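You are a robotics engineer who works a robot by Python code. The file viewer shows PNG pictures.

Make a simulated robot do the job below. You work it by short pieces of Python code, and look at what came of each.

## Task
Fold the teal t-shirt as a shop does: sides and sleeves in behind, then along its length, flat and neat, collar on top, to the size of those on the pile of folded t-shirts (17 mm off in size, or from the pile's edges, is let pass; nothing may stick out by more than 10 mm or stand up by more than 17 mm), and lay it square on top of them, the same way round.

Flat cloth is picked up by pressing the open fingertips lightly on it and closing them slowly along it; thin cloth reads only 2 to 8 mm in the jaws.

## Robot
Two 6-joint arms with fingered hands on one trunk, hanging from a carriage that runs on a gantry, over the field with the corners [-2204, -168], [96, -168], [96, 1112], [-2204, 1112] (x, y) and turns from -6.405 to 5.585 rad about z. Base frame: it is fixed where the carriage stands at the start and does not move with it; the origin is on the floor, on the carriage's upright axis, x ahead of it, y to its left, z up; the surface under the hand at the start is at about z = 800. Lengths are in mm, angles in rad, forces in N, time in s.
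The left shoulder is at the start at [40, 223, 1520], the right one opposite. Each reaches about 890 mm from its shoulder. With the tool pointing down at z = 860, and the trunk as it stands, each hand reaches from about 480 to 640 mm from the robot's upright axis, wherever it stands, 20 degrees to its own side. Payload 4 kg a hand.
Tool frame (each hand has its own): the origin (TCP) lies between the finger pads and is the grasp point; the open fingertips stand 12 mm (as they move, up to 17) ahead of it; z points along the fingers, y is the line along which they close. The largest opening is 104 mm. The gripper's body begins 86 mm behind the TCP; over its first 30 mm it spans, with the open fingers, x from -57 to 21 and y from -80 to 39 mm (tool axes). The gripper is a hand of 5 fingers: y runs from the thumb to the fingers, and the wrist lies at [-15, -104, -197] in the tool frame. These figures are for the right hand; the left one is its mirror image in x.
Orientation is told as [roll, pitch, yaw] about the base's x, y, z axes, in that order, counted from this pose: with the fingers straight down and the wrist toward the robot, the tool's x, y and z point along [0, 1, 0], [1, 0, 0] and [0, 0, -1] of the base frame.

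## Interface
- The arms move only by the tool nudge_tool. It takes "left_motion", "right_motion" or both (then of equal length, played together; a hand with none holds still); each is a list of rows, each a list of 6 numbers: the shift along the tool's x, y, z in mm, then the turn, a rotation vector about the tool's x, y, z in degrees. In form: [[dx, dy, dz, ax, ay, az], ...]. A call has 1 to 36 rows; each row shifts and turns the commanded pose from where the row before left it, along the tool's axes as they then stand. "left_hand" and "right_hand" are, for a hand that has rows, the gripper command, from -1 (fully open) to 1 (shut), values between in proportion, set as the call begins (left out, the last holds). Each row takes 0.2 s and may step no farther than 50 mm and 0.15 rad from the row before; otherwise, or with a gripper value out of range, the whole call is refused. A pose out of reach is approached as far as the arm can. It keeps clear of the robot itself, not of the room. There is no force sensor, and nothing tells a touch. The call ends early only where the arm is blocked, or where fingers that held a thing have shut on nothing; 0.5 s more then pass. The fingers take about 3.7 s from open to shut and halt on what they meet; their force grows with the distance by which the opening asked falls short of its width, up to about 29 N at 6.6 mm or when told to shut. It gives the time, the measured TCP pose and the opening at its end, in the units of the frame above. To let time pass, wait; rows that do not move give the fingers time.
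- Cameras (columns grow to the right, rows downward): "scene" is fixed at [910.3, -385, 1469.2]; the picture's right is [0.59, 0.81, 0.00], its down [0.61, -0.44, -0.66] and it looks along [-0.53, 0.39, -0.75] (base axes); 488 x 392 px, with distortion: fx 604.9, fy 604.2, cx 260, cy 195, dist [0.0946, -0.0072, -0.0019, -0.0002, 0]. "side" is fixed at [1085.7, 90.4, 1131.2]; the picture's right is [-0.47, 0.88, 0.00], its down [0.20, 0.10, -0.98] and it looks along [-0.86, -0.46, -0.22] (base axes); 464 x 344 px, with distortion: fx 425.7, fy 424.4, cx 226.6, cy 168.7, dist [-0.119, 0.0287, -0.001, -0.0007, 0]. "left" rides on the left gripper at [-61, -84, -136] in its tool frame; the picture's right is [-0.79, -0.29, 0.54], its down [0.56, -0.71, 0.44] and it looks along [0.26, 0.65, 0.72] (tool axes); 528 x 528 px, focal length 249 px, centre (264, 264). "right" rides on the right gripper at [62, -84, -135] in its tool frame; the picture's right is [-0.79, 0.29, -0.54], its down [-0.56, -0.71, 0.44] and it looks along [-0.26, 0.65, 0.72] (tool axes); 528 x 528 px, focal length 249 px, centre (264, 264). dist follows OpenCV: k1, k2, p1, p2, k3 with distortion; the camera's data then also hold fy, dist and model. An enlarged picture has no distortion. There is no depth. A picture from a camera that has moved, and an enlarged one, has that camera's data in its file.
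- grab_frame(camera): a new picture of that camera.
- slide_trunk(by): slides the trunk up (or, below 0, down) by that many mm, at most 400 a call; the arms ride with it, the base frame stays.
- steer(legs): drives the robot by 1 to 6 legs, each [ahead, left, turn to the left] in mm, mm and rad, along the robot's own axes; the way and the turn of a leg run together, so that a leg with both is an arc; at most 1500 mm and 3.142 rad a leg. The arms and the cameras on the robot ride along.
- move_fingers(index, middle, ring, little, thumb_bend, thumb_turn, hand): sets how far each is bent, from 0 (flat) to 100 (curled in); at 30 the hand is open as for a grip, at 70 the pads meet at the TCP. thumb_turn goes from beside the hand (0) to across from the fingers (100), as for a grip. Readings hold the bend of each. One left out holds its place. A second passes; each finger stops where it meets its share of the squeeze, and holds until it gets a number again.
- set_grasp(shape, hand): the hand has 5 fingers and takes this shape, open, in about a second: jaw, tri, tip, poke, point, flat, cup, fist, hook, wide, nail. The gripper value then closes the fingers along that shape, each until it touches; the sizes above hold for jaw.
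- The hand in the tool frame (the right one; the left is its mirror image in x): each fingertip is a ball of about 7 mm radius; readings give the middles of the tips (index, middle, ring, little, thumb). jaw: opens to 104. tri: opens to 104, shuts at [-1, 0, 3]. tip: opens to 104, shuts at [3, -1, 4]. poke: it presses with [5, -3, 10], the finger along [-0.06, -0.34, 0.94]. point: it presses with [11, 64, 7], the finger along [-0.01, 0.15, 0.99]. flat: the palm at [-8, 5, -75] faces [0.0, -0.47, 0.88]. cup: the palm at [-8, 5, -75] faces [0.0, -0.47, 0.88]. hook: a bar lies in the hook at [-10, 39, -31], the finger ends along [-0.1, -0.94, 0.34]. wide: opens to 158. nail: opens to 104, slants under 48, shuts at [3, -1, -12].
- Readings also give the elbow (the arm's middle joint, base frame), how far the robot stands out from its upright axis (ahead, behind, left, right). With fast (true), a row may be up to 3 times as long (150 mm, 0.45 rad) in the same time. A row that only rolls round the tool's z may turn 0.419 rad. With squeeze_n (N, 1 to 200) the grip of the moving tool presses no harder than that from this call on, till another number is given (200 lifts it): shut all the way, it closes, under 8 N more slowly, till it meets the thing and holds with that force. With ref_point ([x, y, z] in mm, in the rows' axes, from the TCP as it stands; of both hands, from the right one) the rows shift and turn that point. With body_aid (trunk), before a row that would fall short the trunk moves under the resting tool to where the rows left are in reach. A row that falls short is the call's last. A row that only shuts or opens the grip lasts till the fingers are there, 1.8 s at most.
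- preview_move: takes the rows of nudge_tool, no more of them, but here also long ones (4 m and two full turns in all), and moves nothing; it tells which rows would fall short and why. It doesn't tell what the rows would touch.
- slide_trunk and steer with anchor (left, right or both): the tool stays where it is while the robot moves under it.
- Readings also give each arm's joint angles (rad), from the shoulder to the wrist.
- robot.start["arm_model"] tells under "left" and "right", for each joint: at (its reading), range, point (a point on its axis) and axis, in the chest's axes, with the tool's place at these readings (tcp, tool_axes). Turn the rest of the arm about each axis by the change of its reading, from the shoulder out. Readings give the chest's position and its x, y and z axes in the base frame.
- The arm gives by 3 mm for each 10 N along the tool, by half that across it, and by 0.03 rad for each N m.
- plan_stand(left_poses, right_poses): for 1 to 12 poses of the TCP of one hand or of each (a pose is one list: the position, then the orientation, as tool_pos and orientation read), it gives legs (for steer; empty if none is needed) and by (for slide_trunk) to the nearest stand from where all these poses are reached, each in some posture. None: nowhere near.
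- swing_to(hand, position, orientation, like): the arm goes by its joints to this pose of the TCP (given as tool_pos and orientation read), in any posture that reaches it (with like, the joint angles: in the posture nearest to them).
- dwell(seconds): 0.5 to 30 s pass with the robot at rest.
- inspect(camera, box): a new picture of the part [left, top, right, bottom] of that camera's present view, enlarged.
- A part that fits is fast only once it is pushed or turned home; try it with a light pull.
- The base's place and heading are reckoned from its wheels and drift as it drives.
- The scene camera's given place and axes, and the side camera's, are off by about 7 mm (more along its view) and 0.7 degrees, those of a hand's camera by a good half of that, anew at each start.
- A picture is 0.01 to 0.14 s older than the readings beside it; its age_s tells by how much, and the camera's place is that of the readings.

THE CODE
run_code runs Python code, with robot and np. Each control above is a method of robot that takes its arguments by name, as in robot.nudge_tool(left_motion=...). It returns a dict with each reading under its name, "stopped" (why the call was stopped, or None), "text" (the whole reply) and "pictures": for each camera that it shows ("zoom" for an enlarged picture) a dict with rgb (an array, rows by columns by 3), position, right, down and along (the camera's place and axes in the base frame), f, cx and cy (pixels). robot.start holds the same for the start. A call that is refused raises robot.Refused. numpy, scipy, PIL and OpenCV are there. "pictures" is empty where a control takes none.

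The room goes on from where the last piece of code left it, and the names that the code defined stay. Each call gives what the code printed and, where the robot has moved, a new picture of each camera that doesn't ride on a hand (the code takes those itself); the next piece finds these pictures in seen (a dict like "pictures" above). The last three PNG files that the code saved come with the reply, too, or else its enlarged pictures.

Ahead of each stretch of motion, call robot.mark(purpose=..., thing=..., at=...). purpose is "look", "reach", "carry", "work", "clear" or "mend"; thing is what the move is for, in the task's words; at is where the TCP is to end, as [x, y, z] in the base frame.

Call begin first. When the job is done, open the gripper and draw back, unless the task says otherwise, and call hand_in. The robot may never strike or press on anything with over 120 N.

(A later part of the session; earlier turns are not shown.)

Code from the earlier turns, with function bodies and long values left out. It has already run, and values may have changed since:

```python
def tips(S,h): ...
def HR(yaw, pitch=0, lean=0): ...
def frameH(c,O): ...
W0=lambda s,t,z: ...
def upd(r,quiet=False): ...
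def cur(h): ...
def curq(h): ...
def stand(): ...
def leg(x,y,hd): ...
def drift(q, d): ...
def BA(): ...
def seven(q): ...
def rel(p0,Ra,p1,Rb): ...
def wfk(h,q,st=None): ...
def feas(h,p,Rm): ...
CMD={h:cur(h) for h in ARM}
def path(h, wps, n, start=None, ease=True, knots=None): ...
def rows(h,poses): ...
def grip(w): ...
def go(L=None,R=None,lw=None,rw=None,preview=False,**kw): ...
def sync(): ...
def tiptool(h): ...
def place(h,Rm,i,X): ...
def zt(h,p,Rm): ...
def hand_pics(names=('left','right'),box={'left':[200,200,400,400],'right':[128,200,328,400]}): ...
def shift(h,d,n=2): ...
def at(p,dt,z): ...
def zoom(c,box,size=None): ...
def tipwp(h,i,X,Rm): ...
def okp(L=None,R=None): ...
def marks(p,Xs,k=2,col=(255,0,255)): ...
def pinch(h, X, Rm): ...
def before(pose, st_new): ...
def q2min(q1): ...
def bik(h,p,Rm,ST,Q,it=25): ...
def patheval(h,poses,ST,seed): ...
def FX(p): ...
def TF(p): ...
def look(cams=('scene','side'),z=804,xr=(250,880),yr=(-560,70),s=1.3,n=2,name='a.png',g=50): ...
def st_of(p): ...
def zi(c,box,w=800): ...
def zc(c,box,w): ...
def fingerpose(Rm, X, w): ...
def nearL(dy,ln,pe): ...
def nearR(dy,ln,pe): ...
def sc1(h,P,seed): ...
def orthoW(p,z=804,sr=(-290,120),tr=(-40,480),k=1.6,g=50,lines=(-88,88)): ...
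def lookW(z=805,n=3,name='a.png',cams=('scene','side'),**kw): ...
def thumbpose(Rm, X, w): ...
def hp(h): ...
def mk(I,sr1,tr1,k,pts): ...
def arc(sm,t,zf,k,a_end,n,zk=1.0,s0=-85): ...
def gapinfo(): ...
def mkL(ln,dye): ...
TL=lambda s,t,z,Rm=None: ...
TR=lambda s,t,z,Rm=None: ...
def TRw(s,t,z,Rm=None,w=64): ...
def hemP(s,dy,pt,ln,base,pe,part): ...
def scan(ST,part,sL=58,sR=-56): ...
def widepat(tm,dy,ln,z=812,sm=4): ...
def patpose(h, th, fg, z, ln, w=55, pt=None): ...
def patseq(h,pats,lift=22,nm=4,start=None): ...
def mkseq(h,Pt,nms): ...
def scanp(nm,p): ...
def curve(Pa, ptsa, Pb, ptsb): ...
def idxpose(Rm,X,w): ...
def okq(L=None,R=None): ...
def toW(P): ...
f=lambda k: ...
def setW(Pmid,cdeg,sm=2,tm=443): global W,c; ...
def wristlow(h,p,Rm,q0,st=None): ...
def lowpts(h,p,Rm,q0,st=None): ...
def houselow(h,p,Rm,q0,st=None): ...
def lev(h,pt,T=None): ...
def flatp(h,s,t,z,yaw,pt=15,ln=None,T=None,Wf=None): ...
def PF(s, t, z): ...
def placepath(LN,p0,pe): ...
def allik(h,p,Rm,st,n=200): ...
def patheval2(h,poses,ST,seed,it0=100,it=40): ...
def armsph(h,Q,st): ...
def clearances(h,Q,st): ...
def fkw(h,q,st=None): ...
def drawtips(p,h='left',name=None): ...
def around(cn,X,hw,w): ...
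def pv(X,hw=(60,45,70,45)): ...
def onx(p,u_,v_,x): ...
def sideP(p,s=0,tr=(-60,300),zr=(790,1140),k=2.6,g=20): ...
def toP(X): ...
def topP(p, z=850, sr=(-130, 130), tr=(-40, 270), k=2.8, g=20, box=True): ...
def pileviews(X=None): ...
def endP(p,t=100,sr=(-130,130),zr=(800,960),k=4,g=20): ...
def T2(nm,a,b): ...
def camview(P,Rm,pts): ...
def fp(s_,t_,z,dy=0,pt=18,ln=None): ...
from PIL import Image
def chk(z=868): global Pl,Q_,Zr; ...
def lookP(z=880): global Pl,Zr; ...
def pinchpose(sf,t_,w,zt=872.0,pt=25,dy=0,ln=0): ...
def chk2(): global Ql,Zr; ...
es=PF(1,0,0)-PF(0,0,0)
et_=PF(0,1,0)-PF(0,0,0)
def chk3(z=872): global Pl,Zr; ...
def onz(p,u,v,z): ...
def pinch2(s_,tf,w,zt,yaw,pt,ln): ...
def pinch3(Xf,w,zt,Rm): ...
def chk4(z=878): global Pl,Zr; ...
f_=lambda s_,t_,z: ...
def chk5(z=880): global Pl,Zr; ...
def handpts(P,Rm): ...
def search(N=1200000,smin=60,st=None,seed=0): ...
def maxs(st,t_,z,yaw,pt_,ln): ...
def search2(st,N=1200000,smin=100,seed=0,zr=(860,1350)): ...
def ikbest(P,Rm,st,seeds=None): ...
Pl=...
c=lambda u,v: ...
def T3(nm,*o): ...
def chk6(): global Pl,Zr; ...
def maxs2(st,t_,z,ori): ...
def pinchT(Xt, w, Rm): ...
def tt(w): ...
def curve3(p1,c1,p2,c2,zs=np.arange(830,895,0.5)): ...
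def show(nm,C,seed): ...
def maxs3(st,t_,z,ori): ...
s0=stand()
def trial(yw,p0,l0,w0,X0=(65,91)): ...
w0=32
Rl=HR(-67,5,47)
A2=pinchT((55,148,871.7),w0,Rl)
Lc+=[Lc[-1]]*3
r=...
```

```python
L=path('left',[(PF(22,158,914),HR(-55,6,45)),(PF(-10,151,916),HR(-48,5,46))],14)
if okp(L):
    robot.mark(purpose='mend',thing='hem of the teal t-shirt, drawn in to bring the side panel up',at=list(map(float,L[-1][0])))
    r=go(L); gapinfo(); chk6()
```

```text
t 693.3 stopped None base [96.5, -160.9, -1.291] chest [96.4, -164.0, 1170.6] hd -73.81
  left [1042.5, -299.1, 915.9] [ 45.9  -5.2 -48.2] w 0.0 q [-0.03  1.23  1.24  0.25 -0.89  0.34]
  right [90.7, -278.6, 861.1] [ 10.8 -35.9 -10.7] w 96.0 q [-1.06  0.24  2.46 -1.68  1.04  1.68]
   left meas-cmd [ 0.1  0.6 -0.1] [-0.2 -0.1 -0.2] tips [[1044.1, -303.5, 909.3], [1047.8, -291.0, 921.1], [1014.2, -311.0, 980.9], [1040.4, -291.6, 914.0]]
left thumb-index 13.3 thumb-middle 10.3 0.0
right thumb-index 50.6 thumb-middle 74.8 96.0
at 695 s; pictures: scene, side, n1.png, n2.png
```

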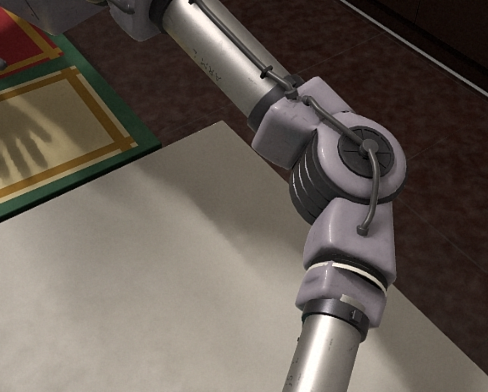

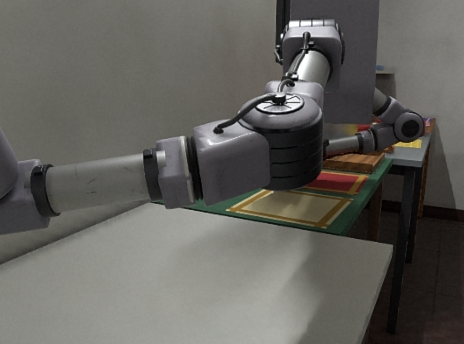

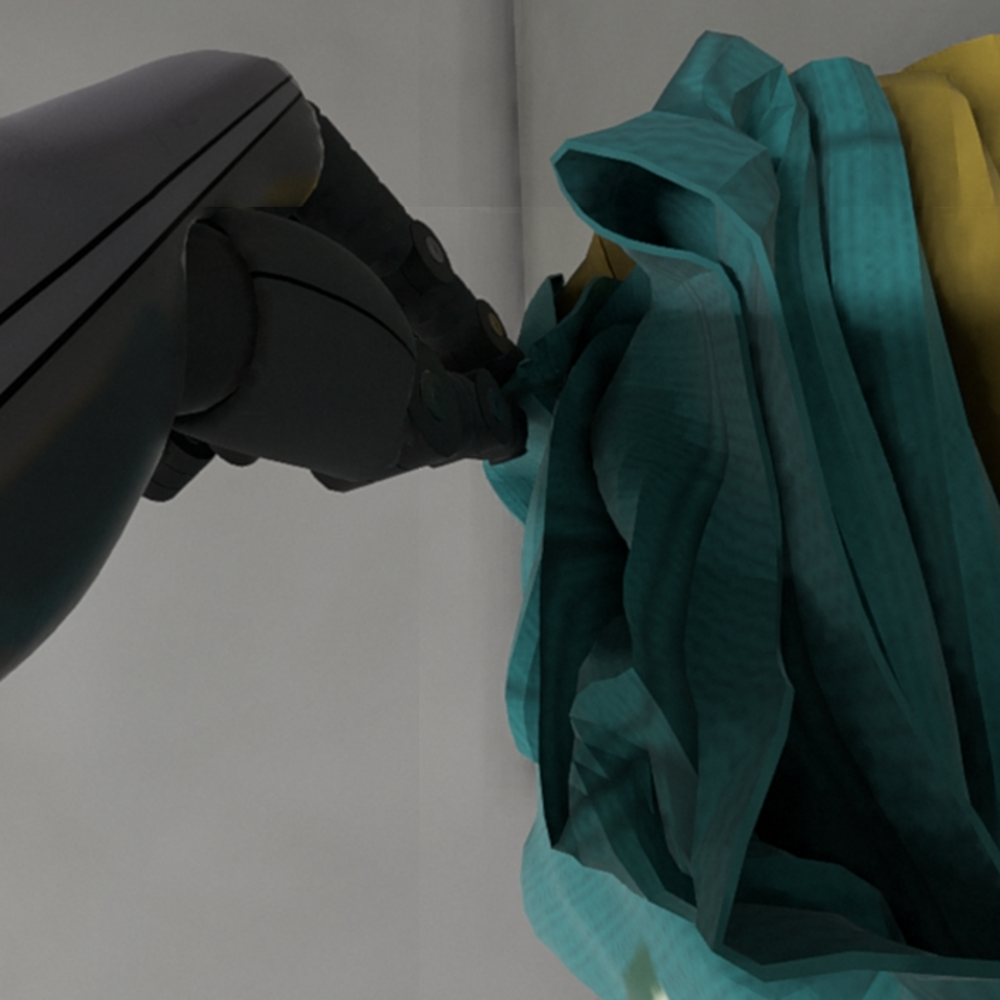

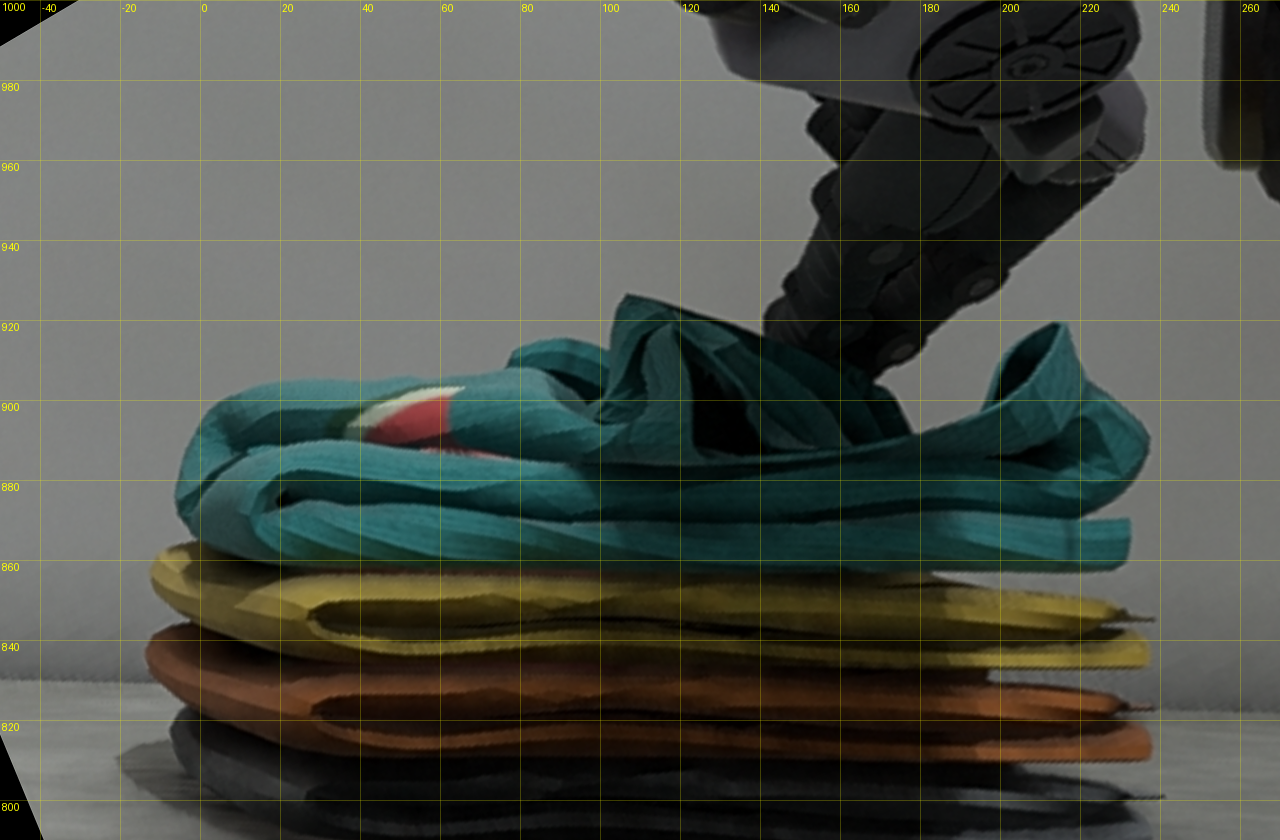

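```python
P0,Rp=CMD['left']
Ld=path('left',[(P0+[0,0,-9]-es*1,Rp)],3); P1=Ld[-1][0]
Lo=[(P1+[0,0,dz],Rp) for dz in (0,0,1,3)]
Hh=(PF(62,145,950),HR(18,16,-18))
L=path('left',[(P1+[0,0,30],HR(-42,7,43)),(PF(30,152,958),HR(-10,17,14)),Hh],22,start=Lo[-1])
e=patheval2('left',Ld+Lo+L,[s0],curq('left')); print(e['score'].round(2),e['sv'].round(0),e['dq'],e['Q'][-1,0].round(2),toP(handpts(*L[-1])[-3]).round(0))
if okp(Ld+Lo+L):
    r=go(Ld)
    robot.mark(purpose='mend',thing='far side seam of the teal t-shirt',at=list(map(float,Hh[0])))
    r=go(Lo+L,lw=26); lookP(872)
```

```text
[0.98] [29.] [0.072] [ 0.51  1.13  0.77  0.27 -0.87  1.18] [ -57.  173. 1069.]
t 698.7 stopped None base [96.5, -160.9, -1.291] chest [96.4, -164.1, 1170.6] hd -73.81
  left [1041.6, -299.8, 906.4] [ 45.9  -5.2 -48.1] w 0.0 q [-0.01  1.2   1.23  0.22 -0.88  0.32]
  right [90.7, -278.8, 861.1] [ 10.8 -35.9 -10.7] w 96.0 q [-1.06  0.24  2.46 -1.68  1.04  1.68]
   left meas-cmd [ 0.2  0.1 -0.6] [-0.2 -0.1 -0.1] tips [[1043.2, -304.2, 899.8], [1046.9, -291.7, 911.6], [1013.3, -311.7, 971.4], [1039.5, -292.3, 904.5]]
t 704.9 stopped None base [96.5, -160.9, -1.291] chest [96.4, -164.0, 1170.6] hd -73.81
  left [1111.7, -277.3, 949.2] [-18.  -16.   18.2] w 26.2 q [ 0.5   1.13  0.77  0.27 -0.87  1.19]
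  right [90.7, -278.6, 861.1] [ 10.8 -35.9 -10.7] w 96.0 q [-1.06  0.24  2.46 -1.68  1.04  1.68]
   left meas-cmd [ 0.2  1.2 -0.8] [0.  0.  0.2] tips [[1133.4, -278.4, 953.7], [1129.2, -262.6, 948.2], [1079.6, -243.9, 990.4], [1093.3, -284.1, 941.0]]
[ -59.278  169.692 1071.891]
at 705 s; pictures: scene, side, n1.png, n2.png
```

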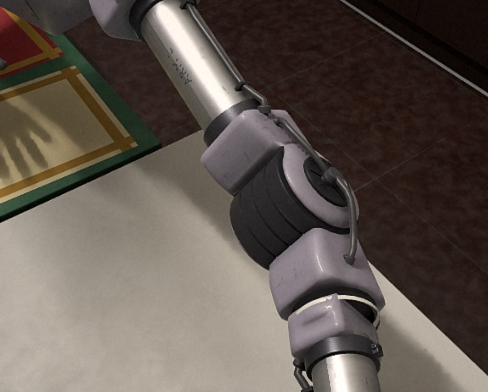

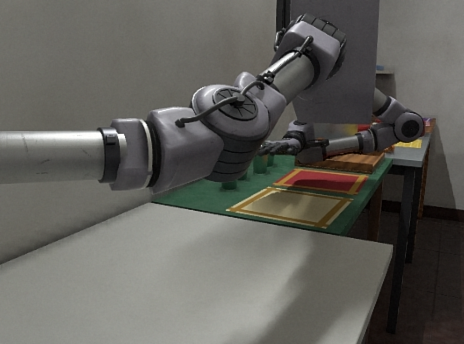

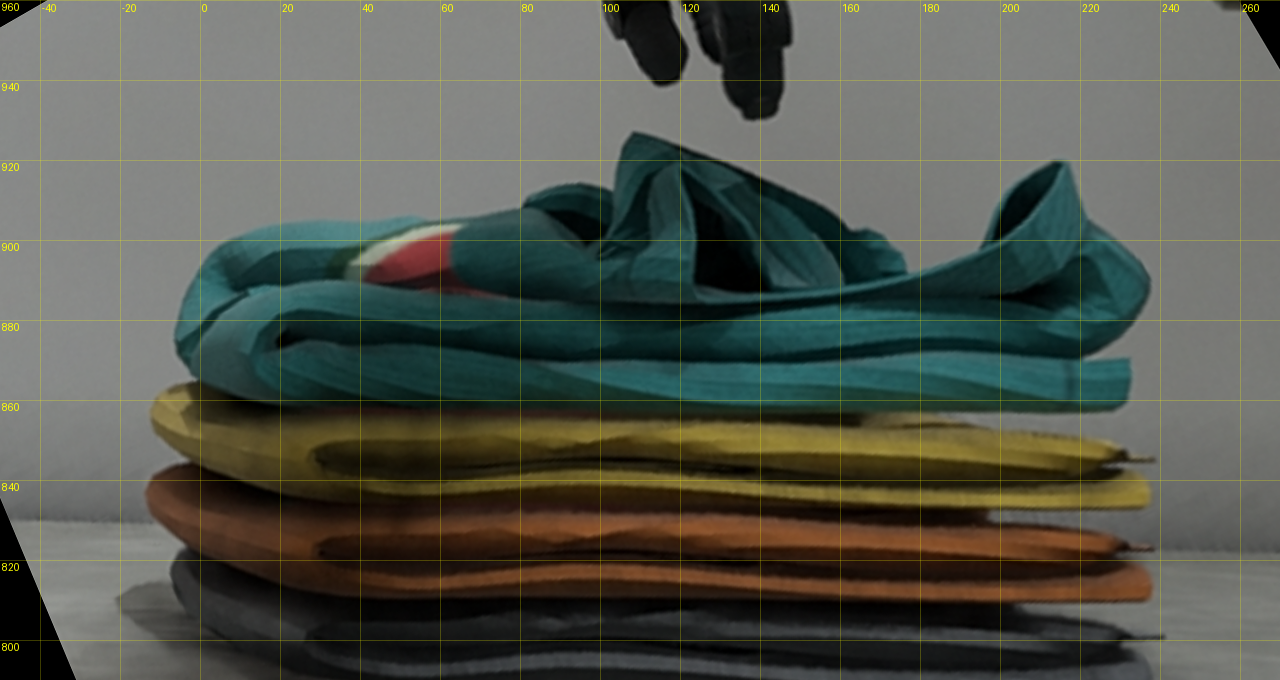

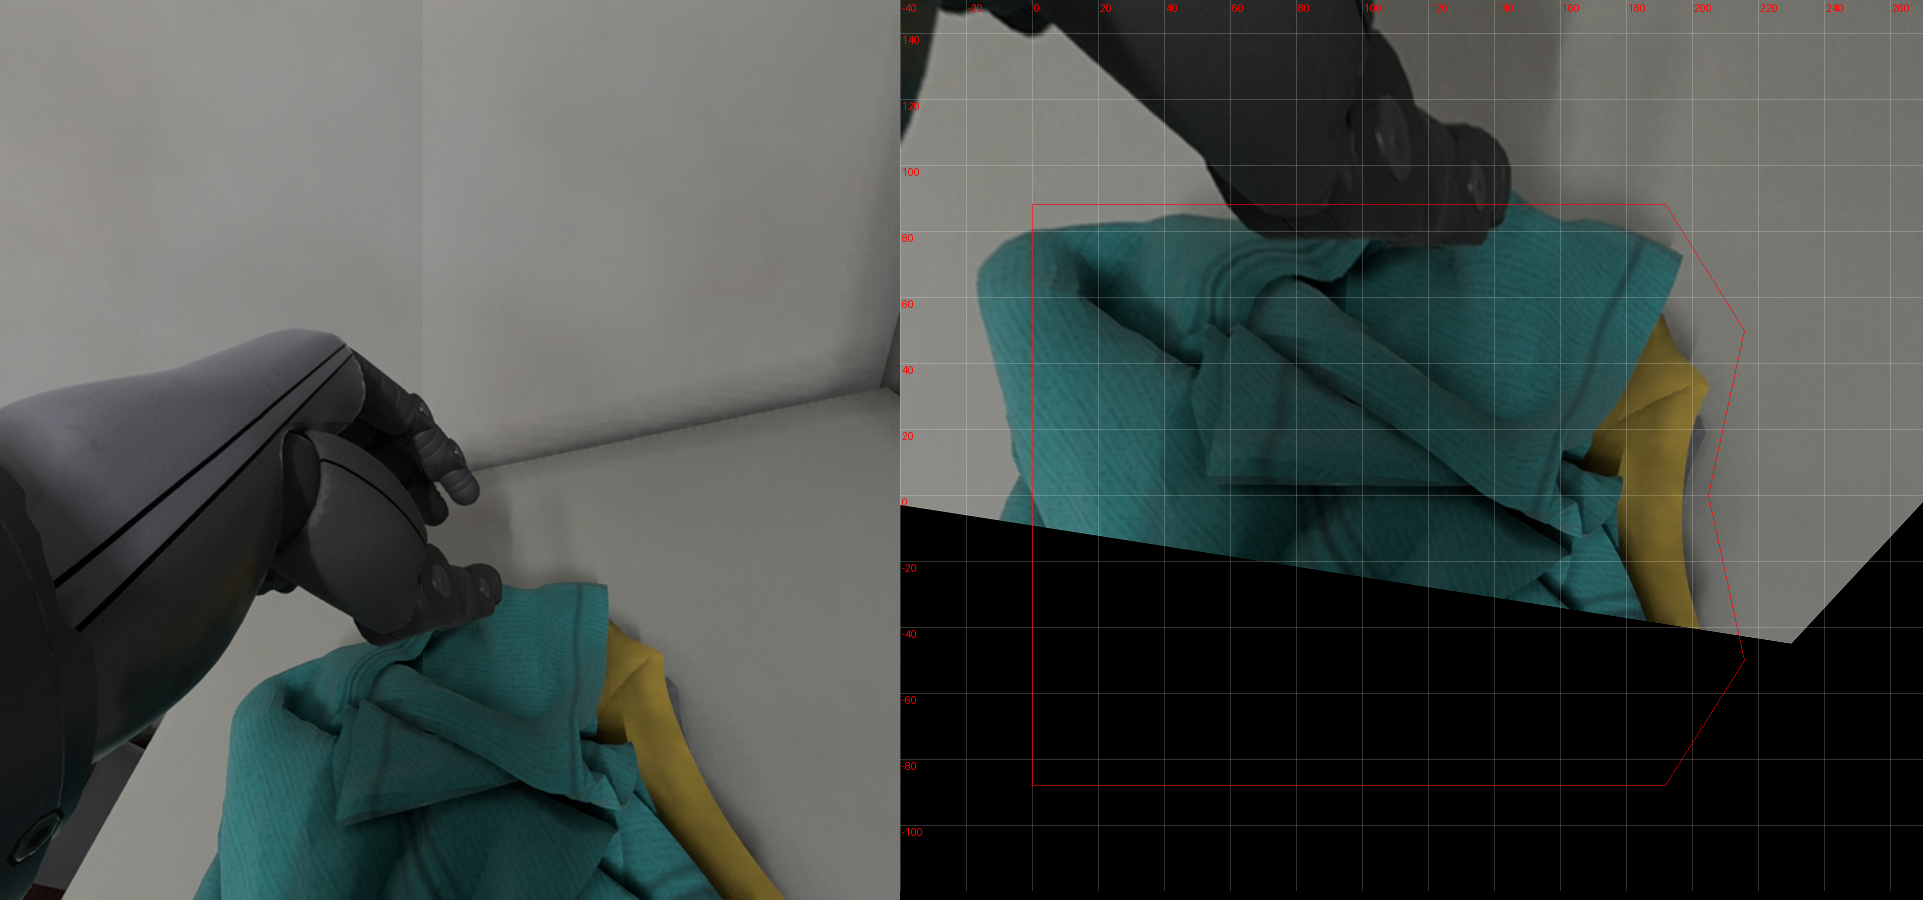

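```python
Zi=around('left',PF(55,120,880),105,1500); Image.fromarray(Zi['rgb']).save('n1.png')
Zj=around('left',PF(78,165,870),45,1200); Image.fromarray(Zj['rgb']).save('n2.png')
```

```text
at 705 s; pictures: n1.png, n2.png
```

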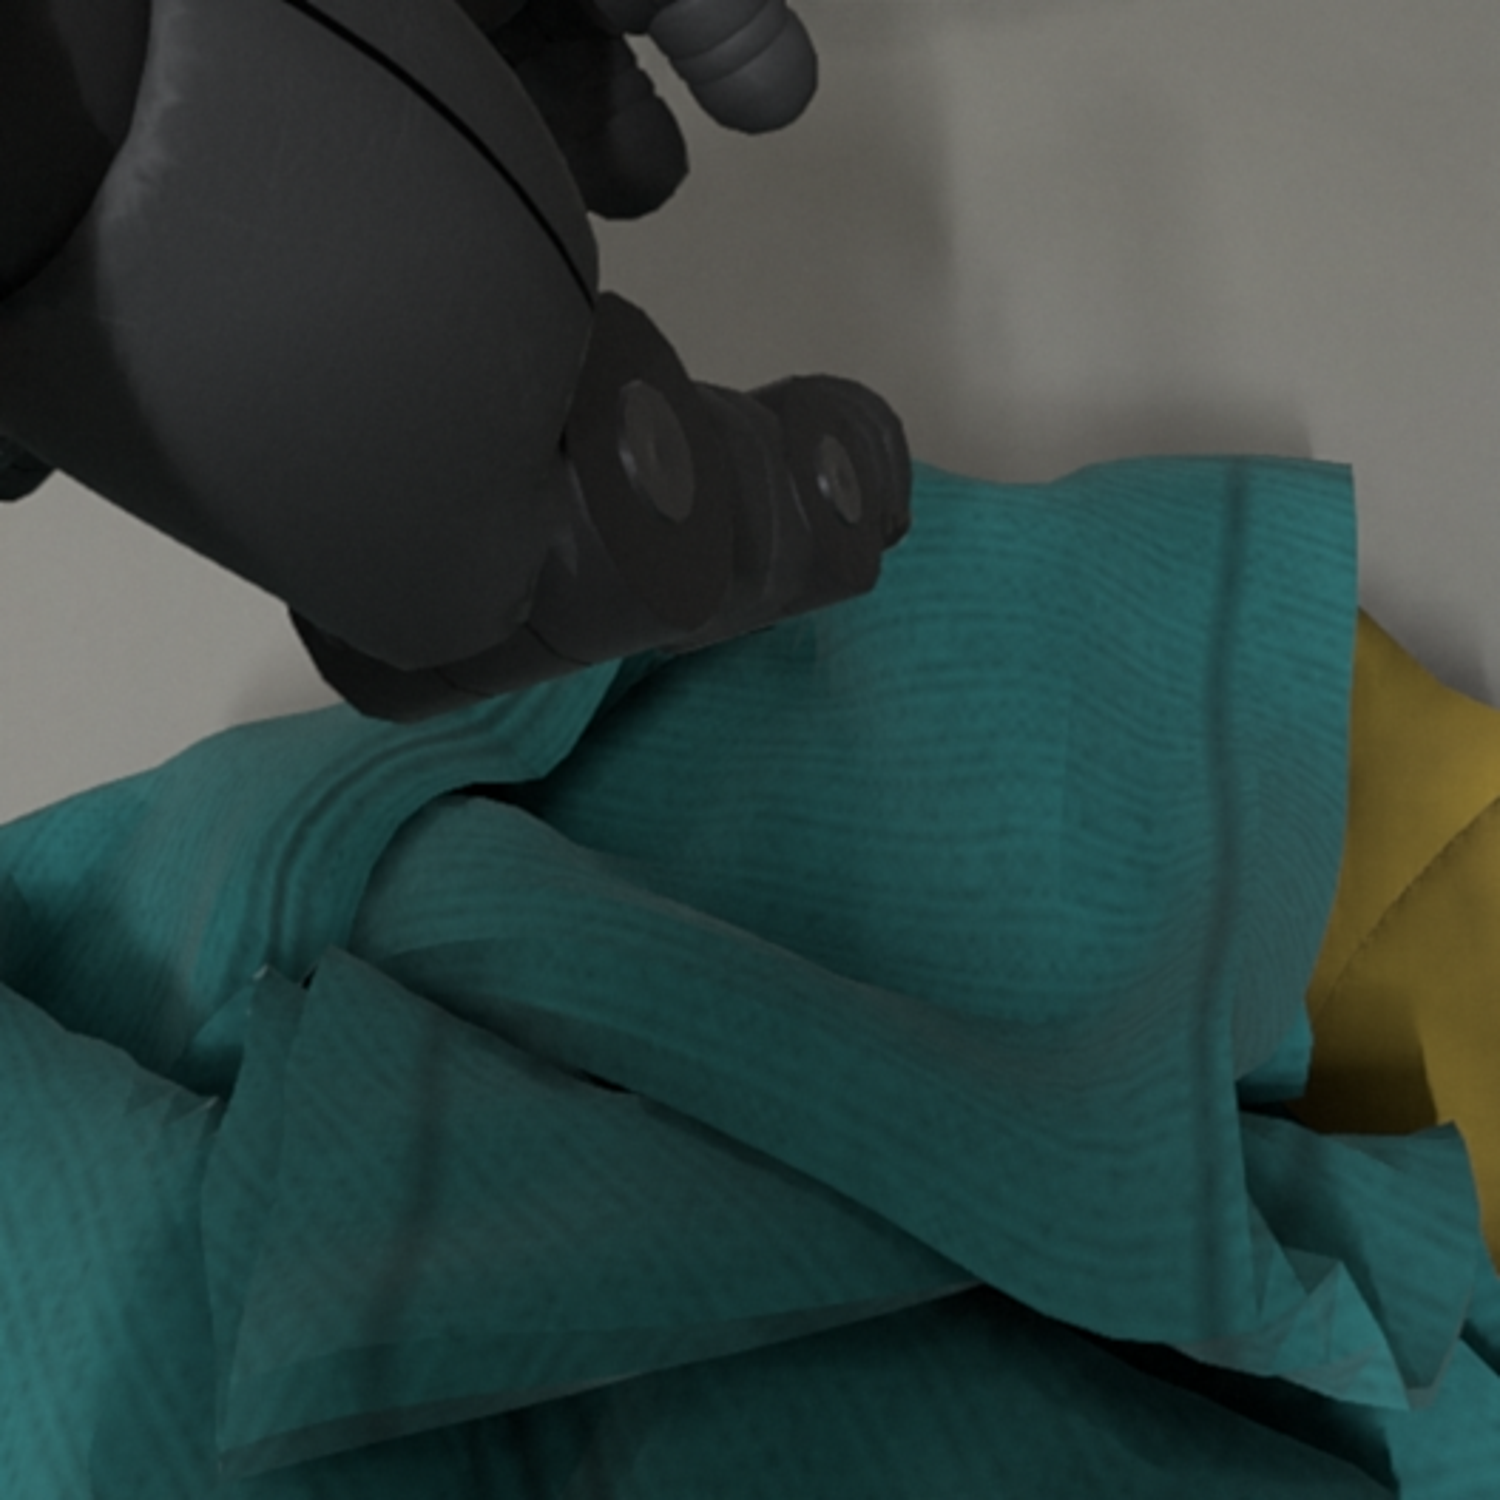

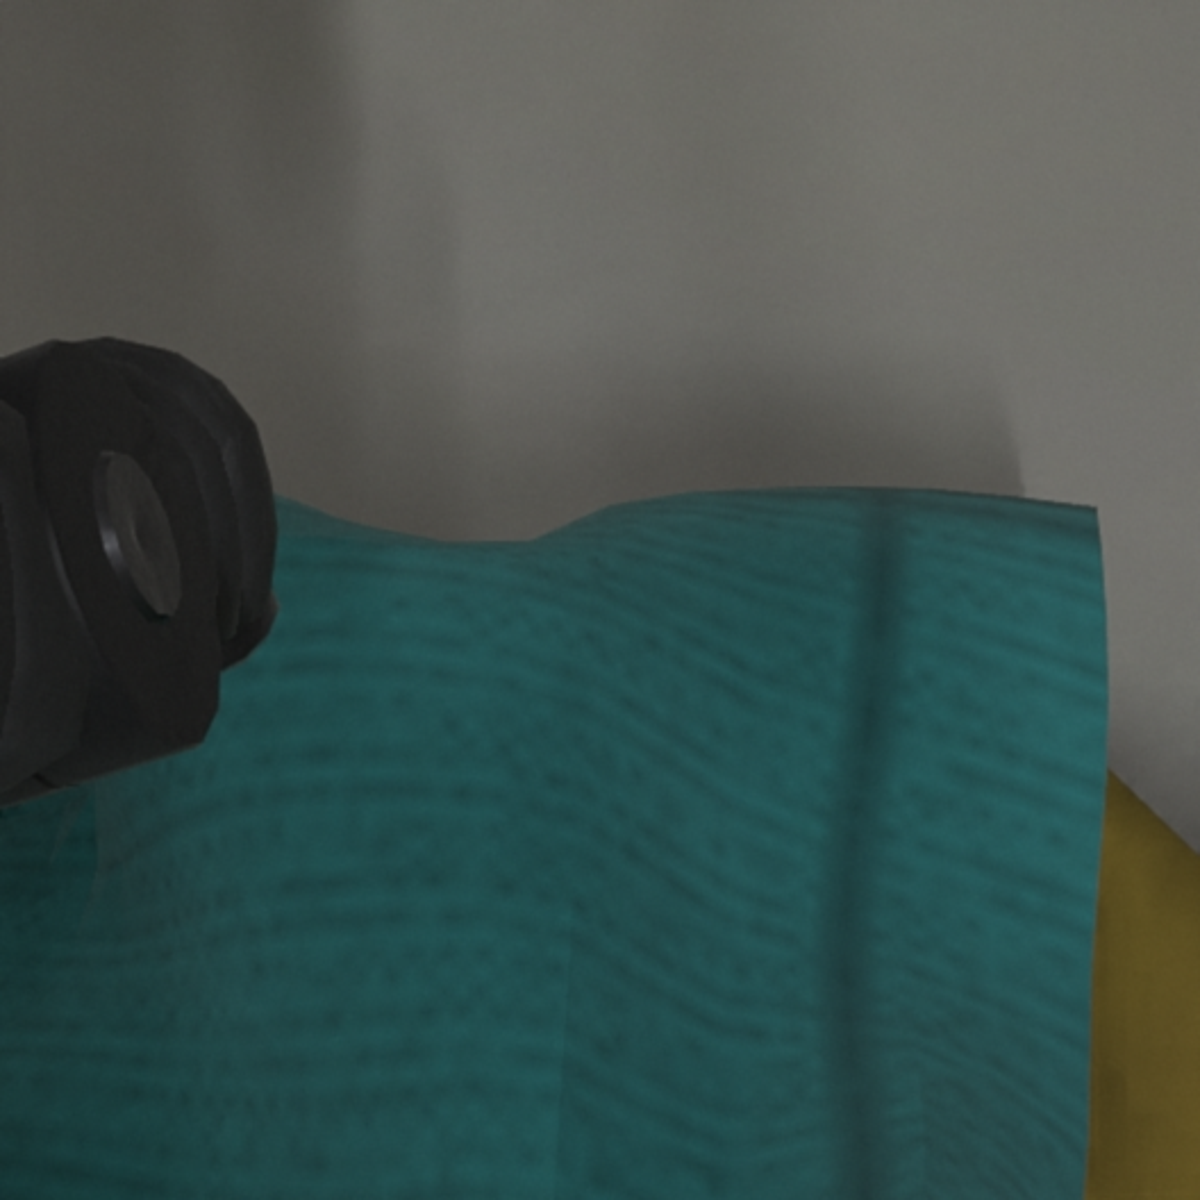

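```python
M=(PF(50,172,925),HR(-40,14,32))
L=path('left',[(PF(54,160,942),HR(-12,20,8)),M],14)
e=patheval2('left',L,[s0],curq('left')); print(e['score'].round(2),e['sv'].round(0),e['dq'],e['Q'][-1,0].round(2),toP(handpts(*L[-1])[-3]).round(0))
if okp(L):
    robot.mark(purpose='mend',thing='far hem corner of the teal t-shirt',at=list(map(float,PF(62,182,875))))
    r=go(L,lw=30)
    Zk=around('left',PF(70,160,870),70,1400); Image.fromarray(Zk['rgb']).save('n1.png')
```

```text
[0.99] [30.] [0.111] [ 0.58  1.04  0.74  0.25 -0.71  0.02] [-110.  167.  985.]
t 708.1 stopped None base [96.5, -160.9, -1.291] chest [96.3, -164.0, 1170.6] hd -73.81
  left [1106.3, -306.9, 924.8] [ 32.1 -14.  -40.2] w 29.4 q [ 0.58  1.04  0.74  0.25 -0.71  0.02]
  right [90.6, -278.6, 861.1] [ 10.8 -35.9 -10.7] w 96.0 q [-1.06  0.24  2.46 -1.68  1.04  1.68]
   left meas-cmd [ 0.8  0.5 -0.2] [ 0.1 -0.  -0.2] tips [[1121.6, -324.3, 922.7], [1129.1, -312.5, 932.9], [1084.2, -298.4, 982.1], [1090.8, -291.1, 917.5]]
at 708 s; pictures: scene, side, n1.png
```

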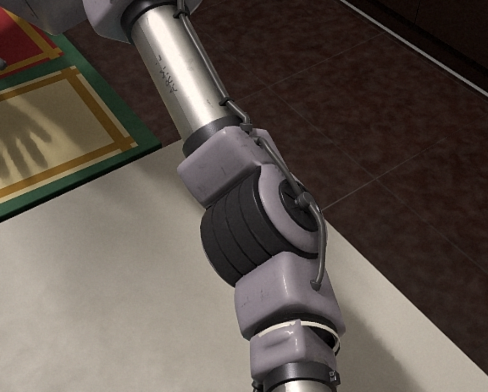

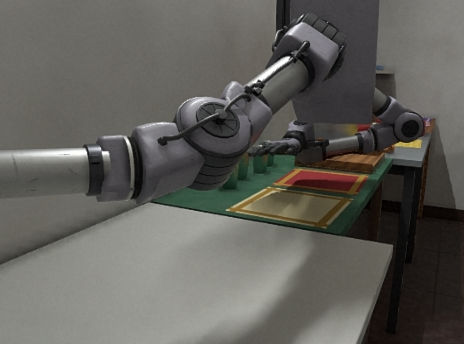

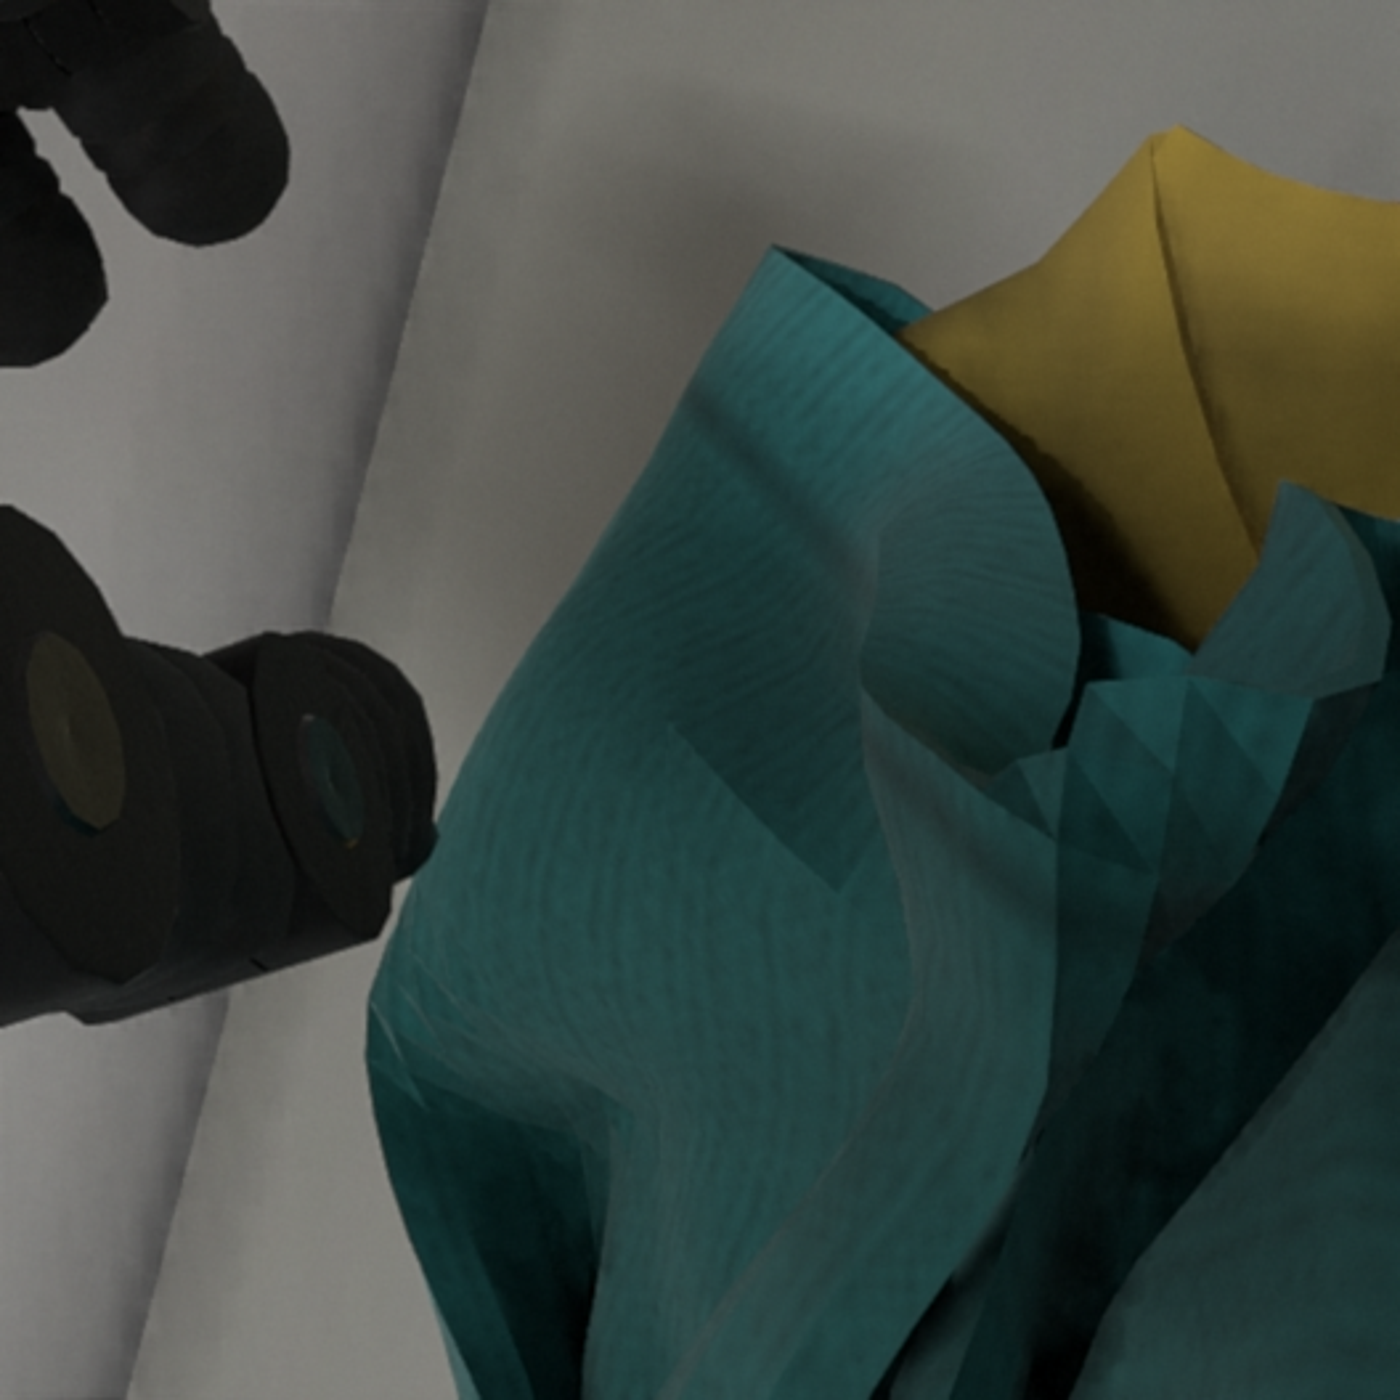

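```python
T3('corner',(Zj,1096,508),(Zk,773,244)); T3('hemline end',(Zj,885,500),(Zk,692,392))
T3('yellow collar tip',(Pl,663*1056/900,656*1056/900),(Zk,1180,124))
print('hem edge'); curve3(Zk,[(830,285),(900,338),(960,395),(1020,460),(1060,540),(1078,640)],Zi,[(1351,465),(1358,560),(1352,700),(1345,830),(1325,930),(1305,1010),(1280,1050),(1240,1075)],zs=np.arange(850,910,0.5))
print('hem line'); curve3(Zk,[(730,435),(790,495),(850,555)],Zi,[(1237,470),(1230,580),(1215,720),(1222,800),(1228,880),(1215,980),(1203,1050)],zs=np.arange(850,910,0.5))
Zl=around('left',PF(80,192,862),30,1200); Image.fromarray(Zl['rgb']).save('n1.png')
Zm=around('left',PF(75,110,885),55,1200); Image.fromarray(Zm['rgb']).save('n2.png')
```

```text
corner [ 78.5 198.9 863. ] [0.5 0.5]
hemline end [ 80.7 185.3 867.9] [0.1 0.1]
yellow collar tip [ 40.6 208.7 853.7] [0.6 0.6]
hem edge
    [ 72.9 196.2 860.5] 0.5
    [ 60.5 191.2 862. ] 0.3
    [ 49.1 186.3 864.5] 0.8
    [ 37.4 181.3 868. ] 0.5
    [ 25.4 175.5 874. ] 0.5
    [ 13.6 169.1 882. ] 0.9
hem line
    [ 72.3 181.7 869. ] 0.6
    [ 61.4 177.1 870. ] 0.4
    [ 52.9 173.  870. ] 0.5
at 708 s; pictures: n1.png, n2.png
```

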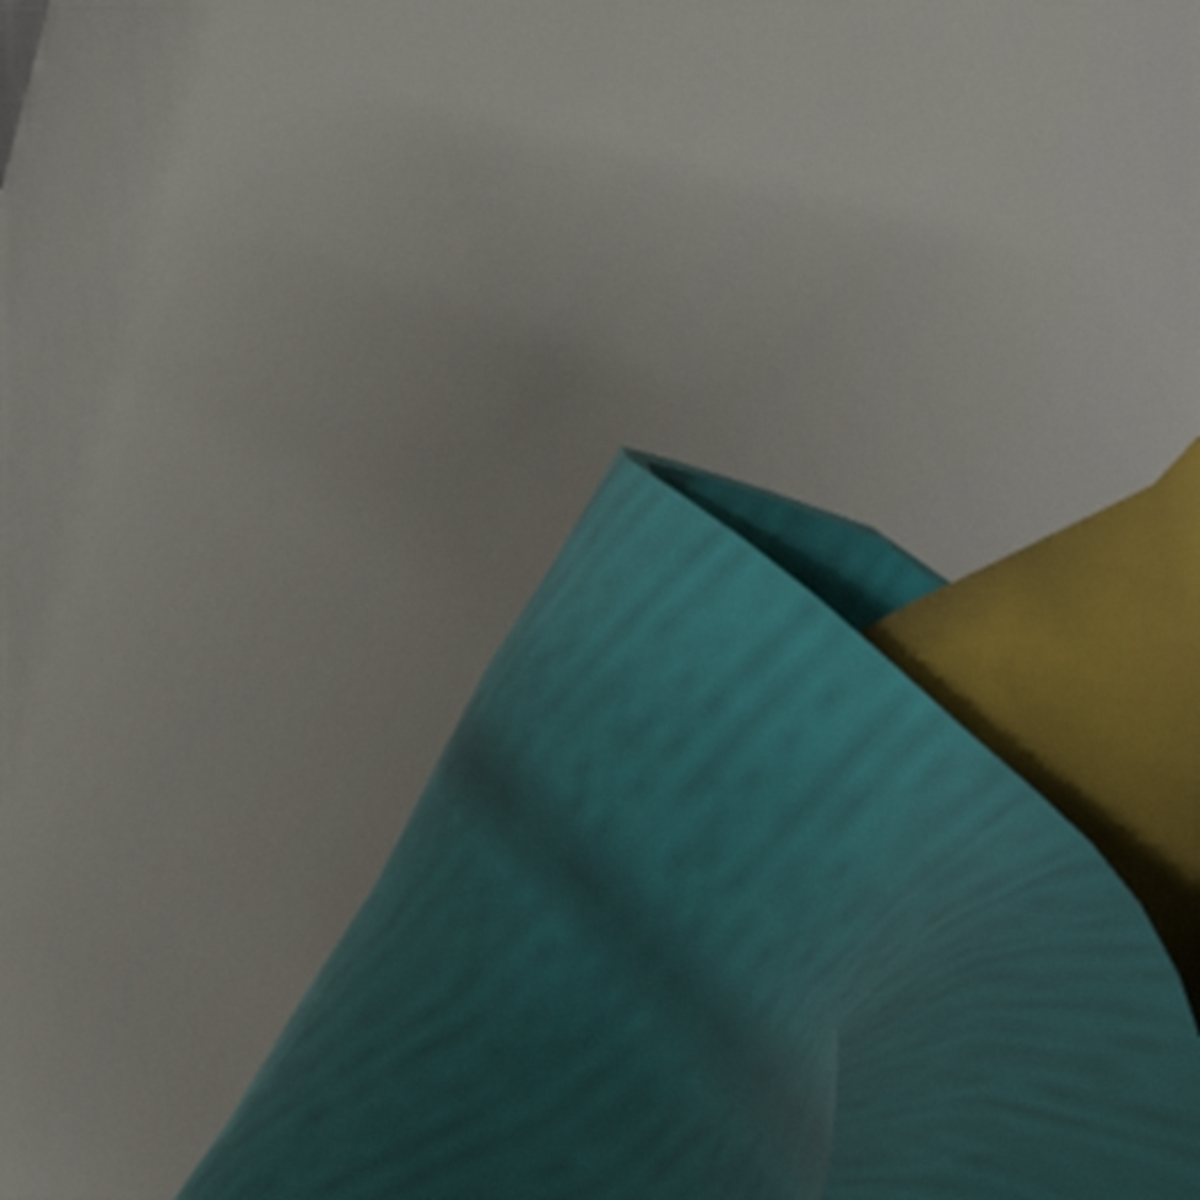

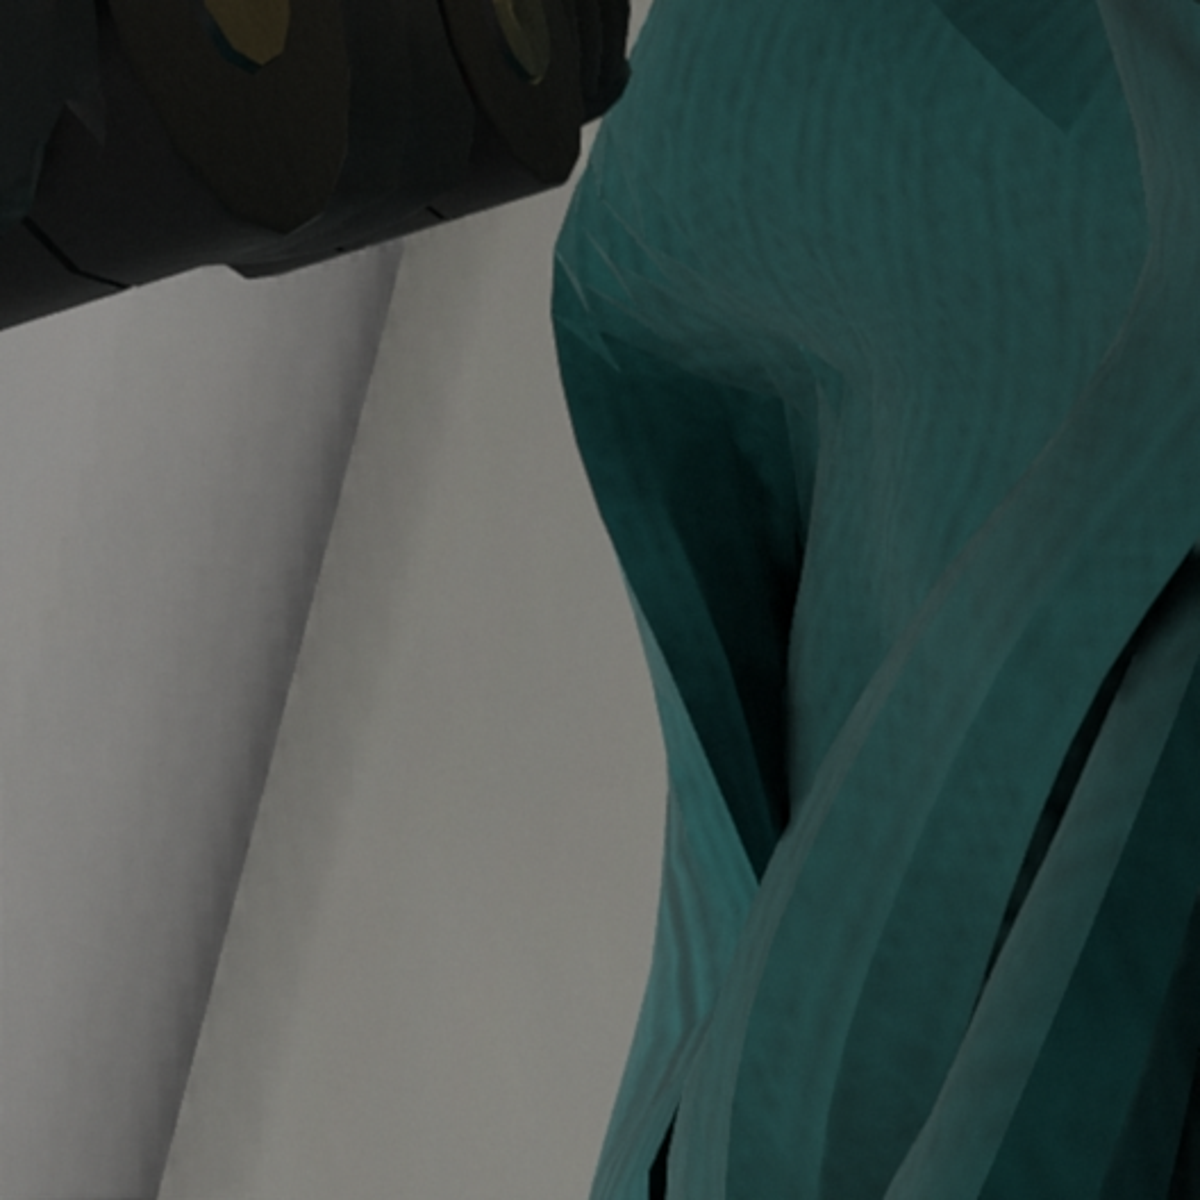

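```python
q0=curq('left')
for ori in ((-63,0,50),(-63,0,54),(-66,0,54),(-60,1,54),(-68,-1,55),(-63,2,52)):
    for st_ in (58,61,64):
        Rm=HR(*ori); A=pinchT((st_,160,872),28,Rm)
        r_=bik('left',*A,[s0],np.array([[0.7,0.95,0.5,0.35,-0.5,-0.7]]),80)
        print(ori,st_,toP(A[0]+tt(28)[0]@Rm.T).round(1),r_['err'][0].round(1),r_['q'][0].round(2),round(float(r_['sv'][0])),toP(handpts(*A)[-3]).round(0))
```

```text
(-63, 0, 50) 58 [ 65.5 202.8 865.8] 0.0 [ 0.83  0.93  0.37  0.32 -0.45 -0.81] 11 [-98. 137. 915.]
(-63, 0, 50) 61 [ 68.5 202.8 865.8] 1.6 [ 0.96  0.92  0.22  0.32 -0.39 -0.91] 3 [-95. 137. 915.]
(-63, 0, 50) 64 [ 71.5 202.8 865.8] 8.0 [ 1.07  0.92  0.1   0.31 -0.34 -1.  ] 14 [-92. 137. 915.]
(-63, 0, 54) 58 [ 65.9 202.7 865.6] 0.1 [ 0.71  0.93  0.47  0.21 -0.42 -0.64] 22 [-101.  138.  905.]
(-63, 0, 54) 61 [ 68.9 202.7 865.6] 0.0 [ 0.78  0.92  0.39  0.21 -0.39 -0.7 ] 15 [-98. 138. 905.]
(-63, 0, 54) 64 [ 71.9 202.7 865.6] 0.6 [ 0.91  0.91  0.23  0.2  -0.32 -0.81] 0 [-95. 138. 905.]
(-66, 0, 54) 58 [ 63.7 203.  865.6] 0.1 [ 0.63  0.96  0.55  0.33 -0.44 -0.72] 27 [-100.  130.  905.]
(-66, 0, 54) 61 [ 66.7 203.  865.6] 0.1 [ 0.69  0.95  0.49  0.34 -0.42 -0.77] 22 [-97. 130. 905.]
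(-66, 0, 54) 64 [ 69.7 203.  865.6] 0.2 [ 0.75  0.94  0.42  0.36 -0.39 -0.84] 16 [-94. 130. 905.]
(-60, 1, 54) 58 [ 68.2 202.3 866.4] 0.0 [ 0.77  0.91  0.38  0.07 -0.39 -0.53] 17 [-102.  146.  904.]
(-60, 1, 54) 61 [ 71.2 202.3 866.4] 0.2 [ 0.91  0.9   0.21  0.03 -0.3  -0.6 ] 1 [-99. 146. 904.]
(-60, 1, 54) 64 [ 74.2 202.3 866.4] 5.6 [ 0.98  0.89  0.12  0.02 -0.26 -0.65] 8 [-96. 146. 904.]
(-68, -1, 55) 58 [ 62.3 203.1 864.8] 0.2 [ 0.6   0.97  0.59  0.38 -0.44 -0.76] 28 [-99. 125. 903.]
(-68, -1, 55) 61 [ 65.3 203.1 864.8] 0.1 [ 0.64  0.96  0.53  0.39 -0.42 -0.82] 24 [-96. 125. 903.]
(-68, -1, 55) 64 [ 68.3 203.1 864.8] 0.1 [ 0.7   0.95  0.47  0.41 -0.41 -0.88] 19 [-93. 125. 903.]
(-63, 2, 52) 58 [ 65.8 202.9 867.2] 0.0 [ 0.68  0.95  0.5   0.29 -0.43 -0.65] 23 [-100.  136.  908.]
(-63, 2, 52) 61 [ 68.8 202.9 867.2] 0.1 [ 0.75  0.94  0.43  0.29 -0.4  -0.71] 17 [-97. 136. 908.]
(-63, 2, 52) 64 [ 71.8 202.9 867.2] 0.2 [ 0.85  0.93  0.31  0.3  -0.36 -0.81] 7 [-94. 136. 908.]
at 708 s; pictures: none, as the robot has not moved
```

```python
Rl=HR(-68,-0.5,54); w0=29.4
A2=pinchT((64,159,873),w0,Rl)
Ld=path('left',[(A2[0]+[0,0,22]-es*2,HR(-62,3,49)),A2],13,knots=[0,.6,1])+[A2]
e=patheval2('left',Ld,[s0],curq('left')); print(e['score'].round(2),e['sv'].round(0),e['dq'],e['Q'][-1,0].round(2)); print(toP(A2[0]+tt(w0)@Rl.T)[[0,3]].round(1).tolist())
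if okp(Ld):
    r=go(Ld); print(toP(tips(r,'left')).round(1).tolist()); chk2()
```

```text
[0.62] [19.] [0.111] [ 0.71  0.96  0.48  0.44 -0.42 -0.9 ]
[[68.4, 203.5, 866.1], [64.0, 159.0, 873.0]]
t 711.2 stopped None base [96.5, -160.9, -1.291] chest [96.5, -164.1, 1170.6] hd -73.81
  left [1123.4, -313.3, 874.4] [ 53.9   0.4 -68. ] w 29.4 q [ 0.72  0.96  0.47  0.45 -0.41 -0.91]
  right [90.8, -278.8, 861.1] [ 10.8 -35.9 -10.7] w 96.0 q [-1.06  0.24  2.46 -1.68  1.04  1.68]
   left meas-cmd [ 0.5  0.6 -0.5] [-0.1  0.  -0. ] tips [[1131.2, -333.5, 866.0], [1139.8, -330.9, 880.7], [1092.9, -317.5, 928.2], [1117.1, -290.8, 873.7]]
[[69.5, 203.0, 866.0], [78.5, 202.2, 880.7], [35.5, 179.2, 928.2], [39.4, 176.3, 944.6], [64.9, 158.3, 873.7]]
at 711 s; pictures: scene, side, n1.png, n2.png
```

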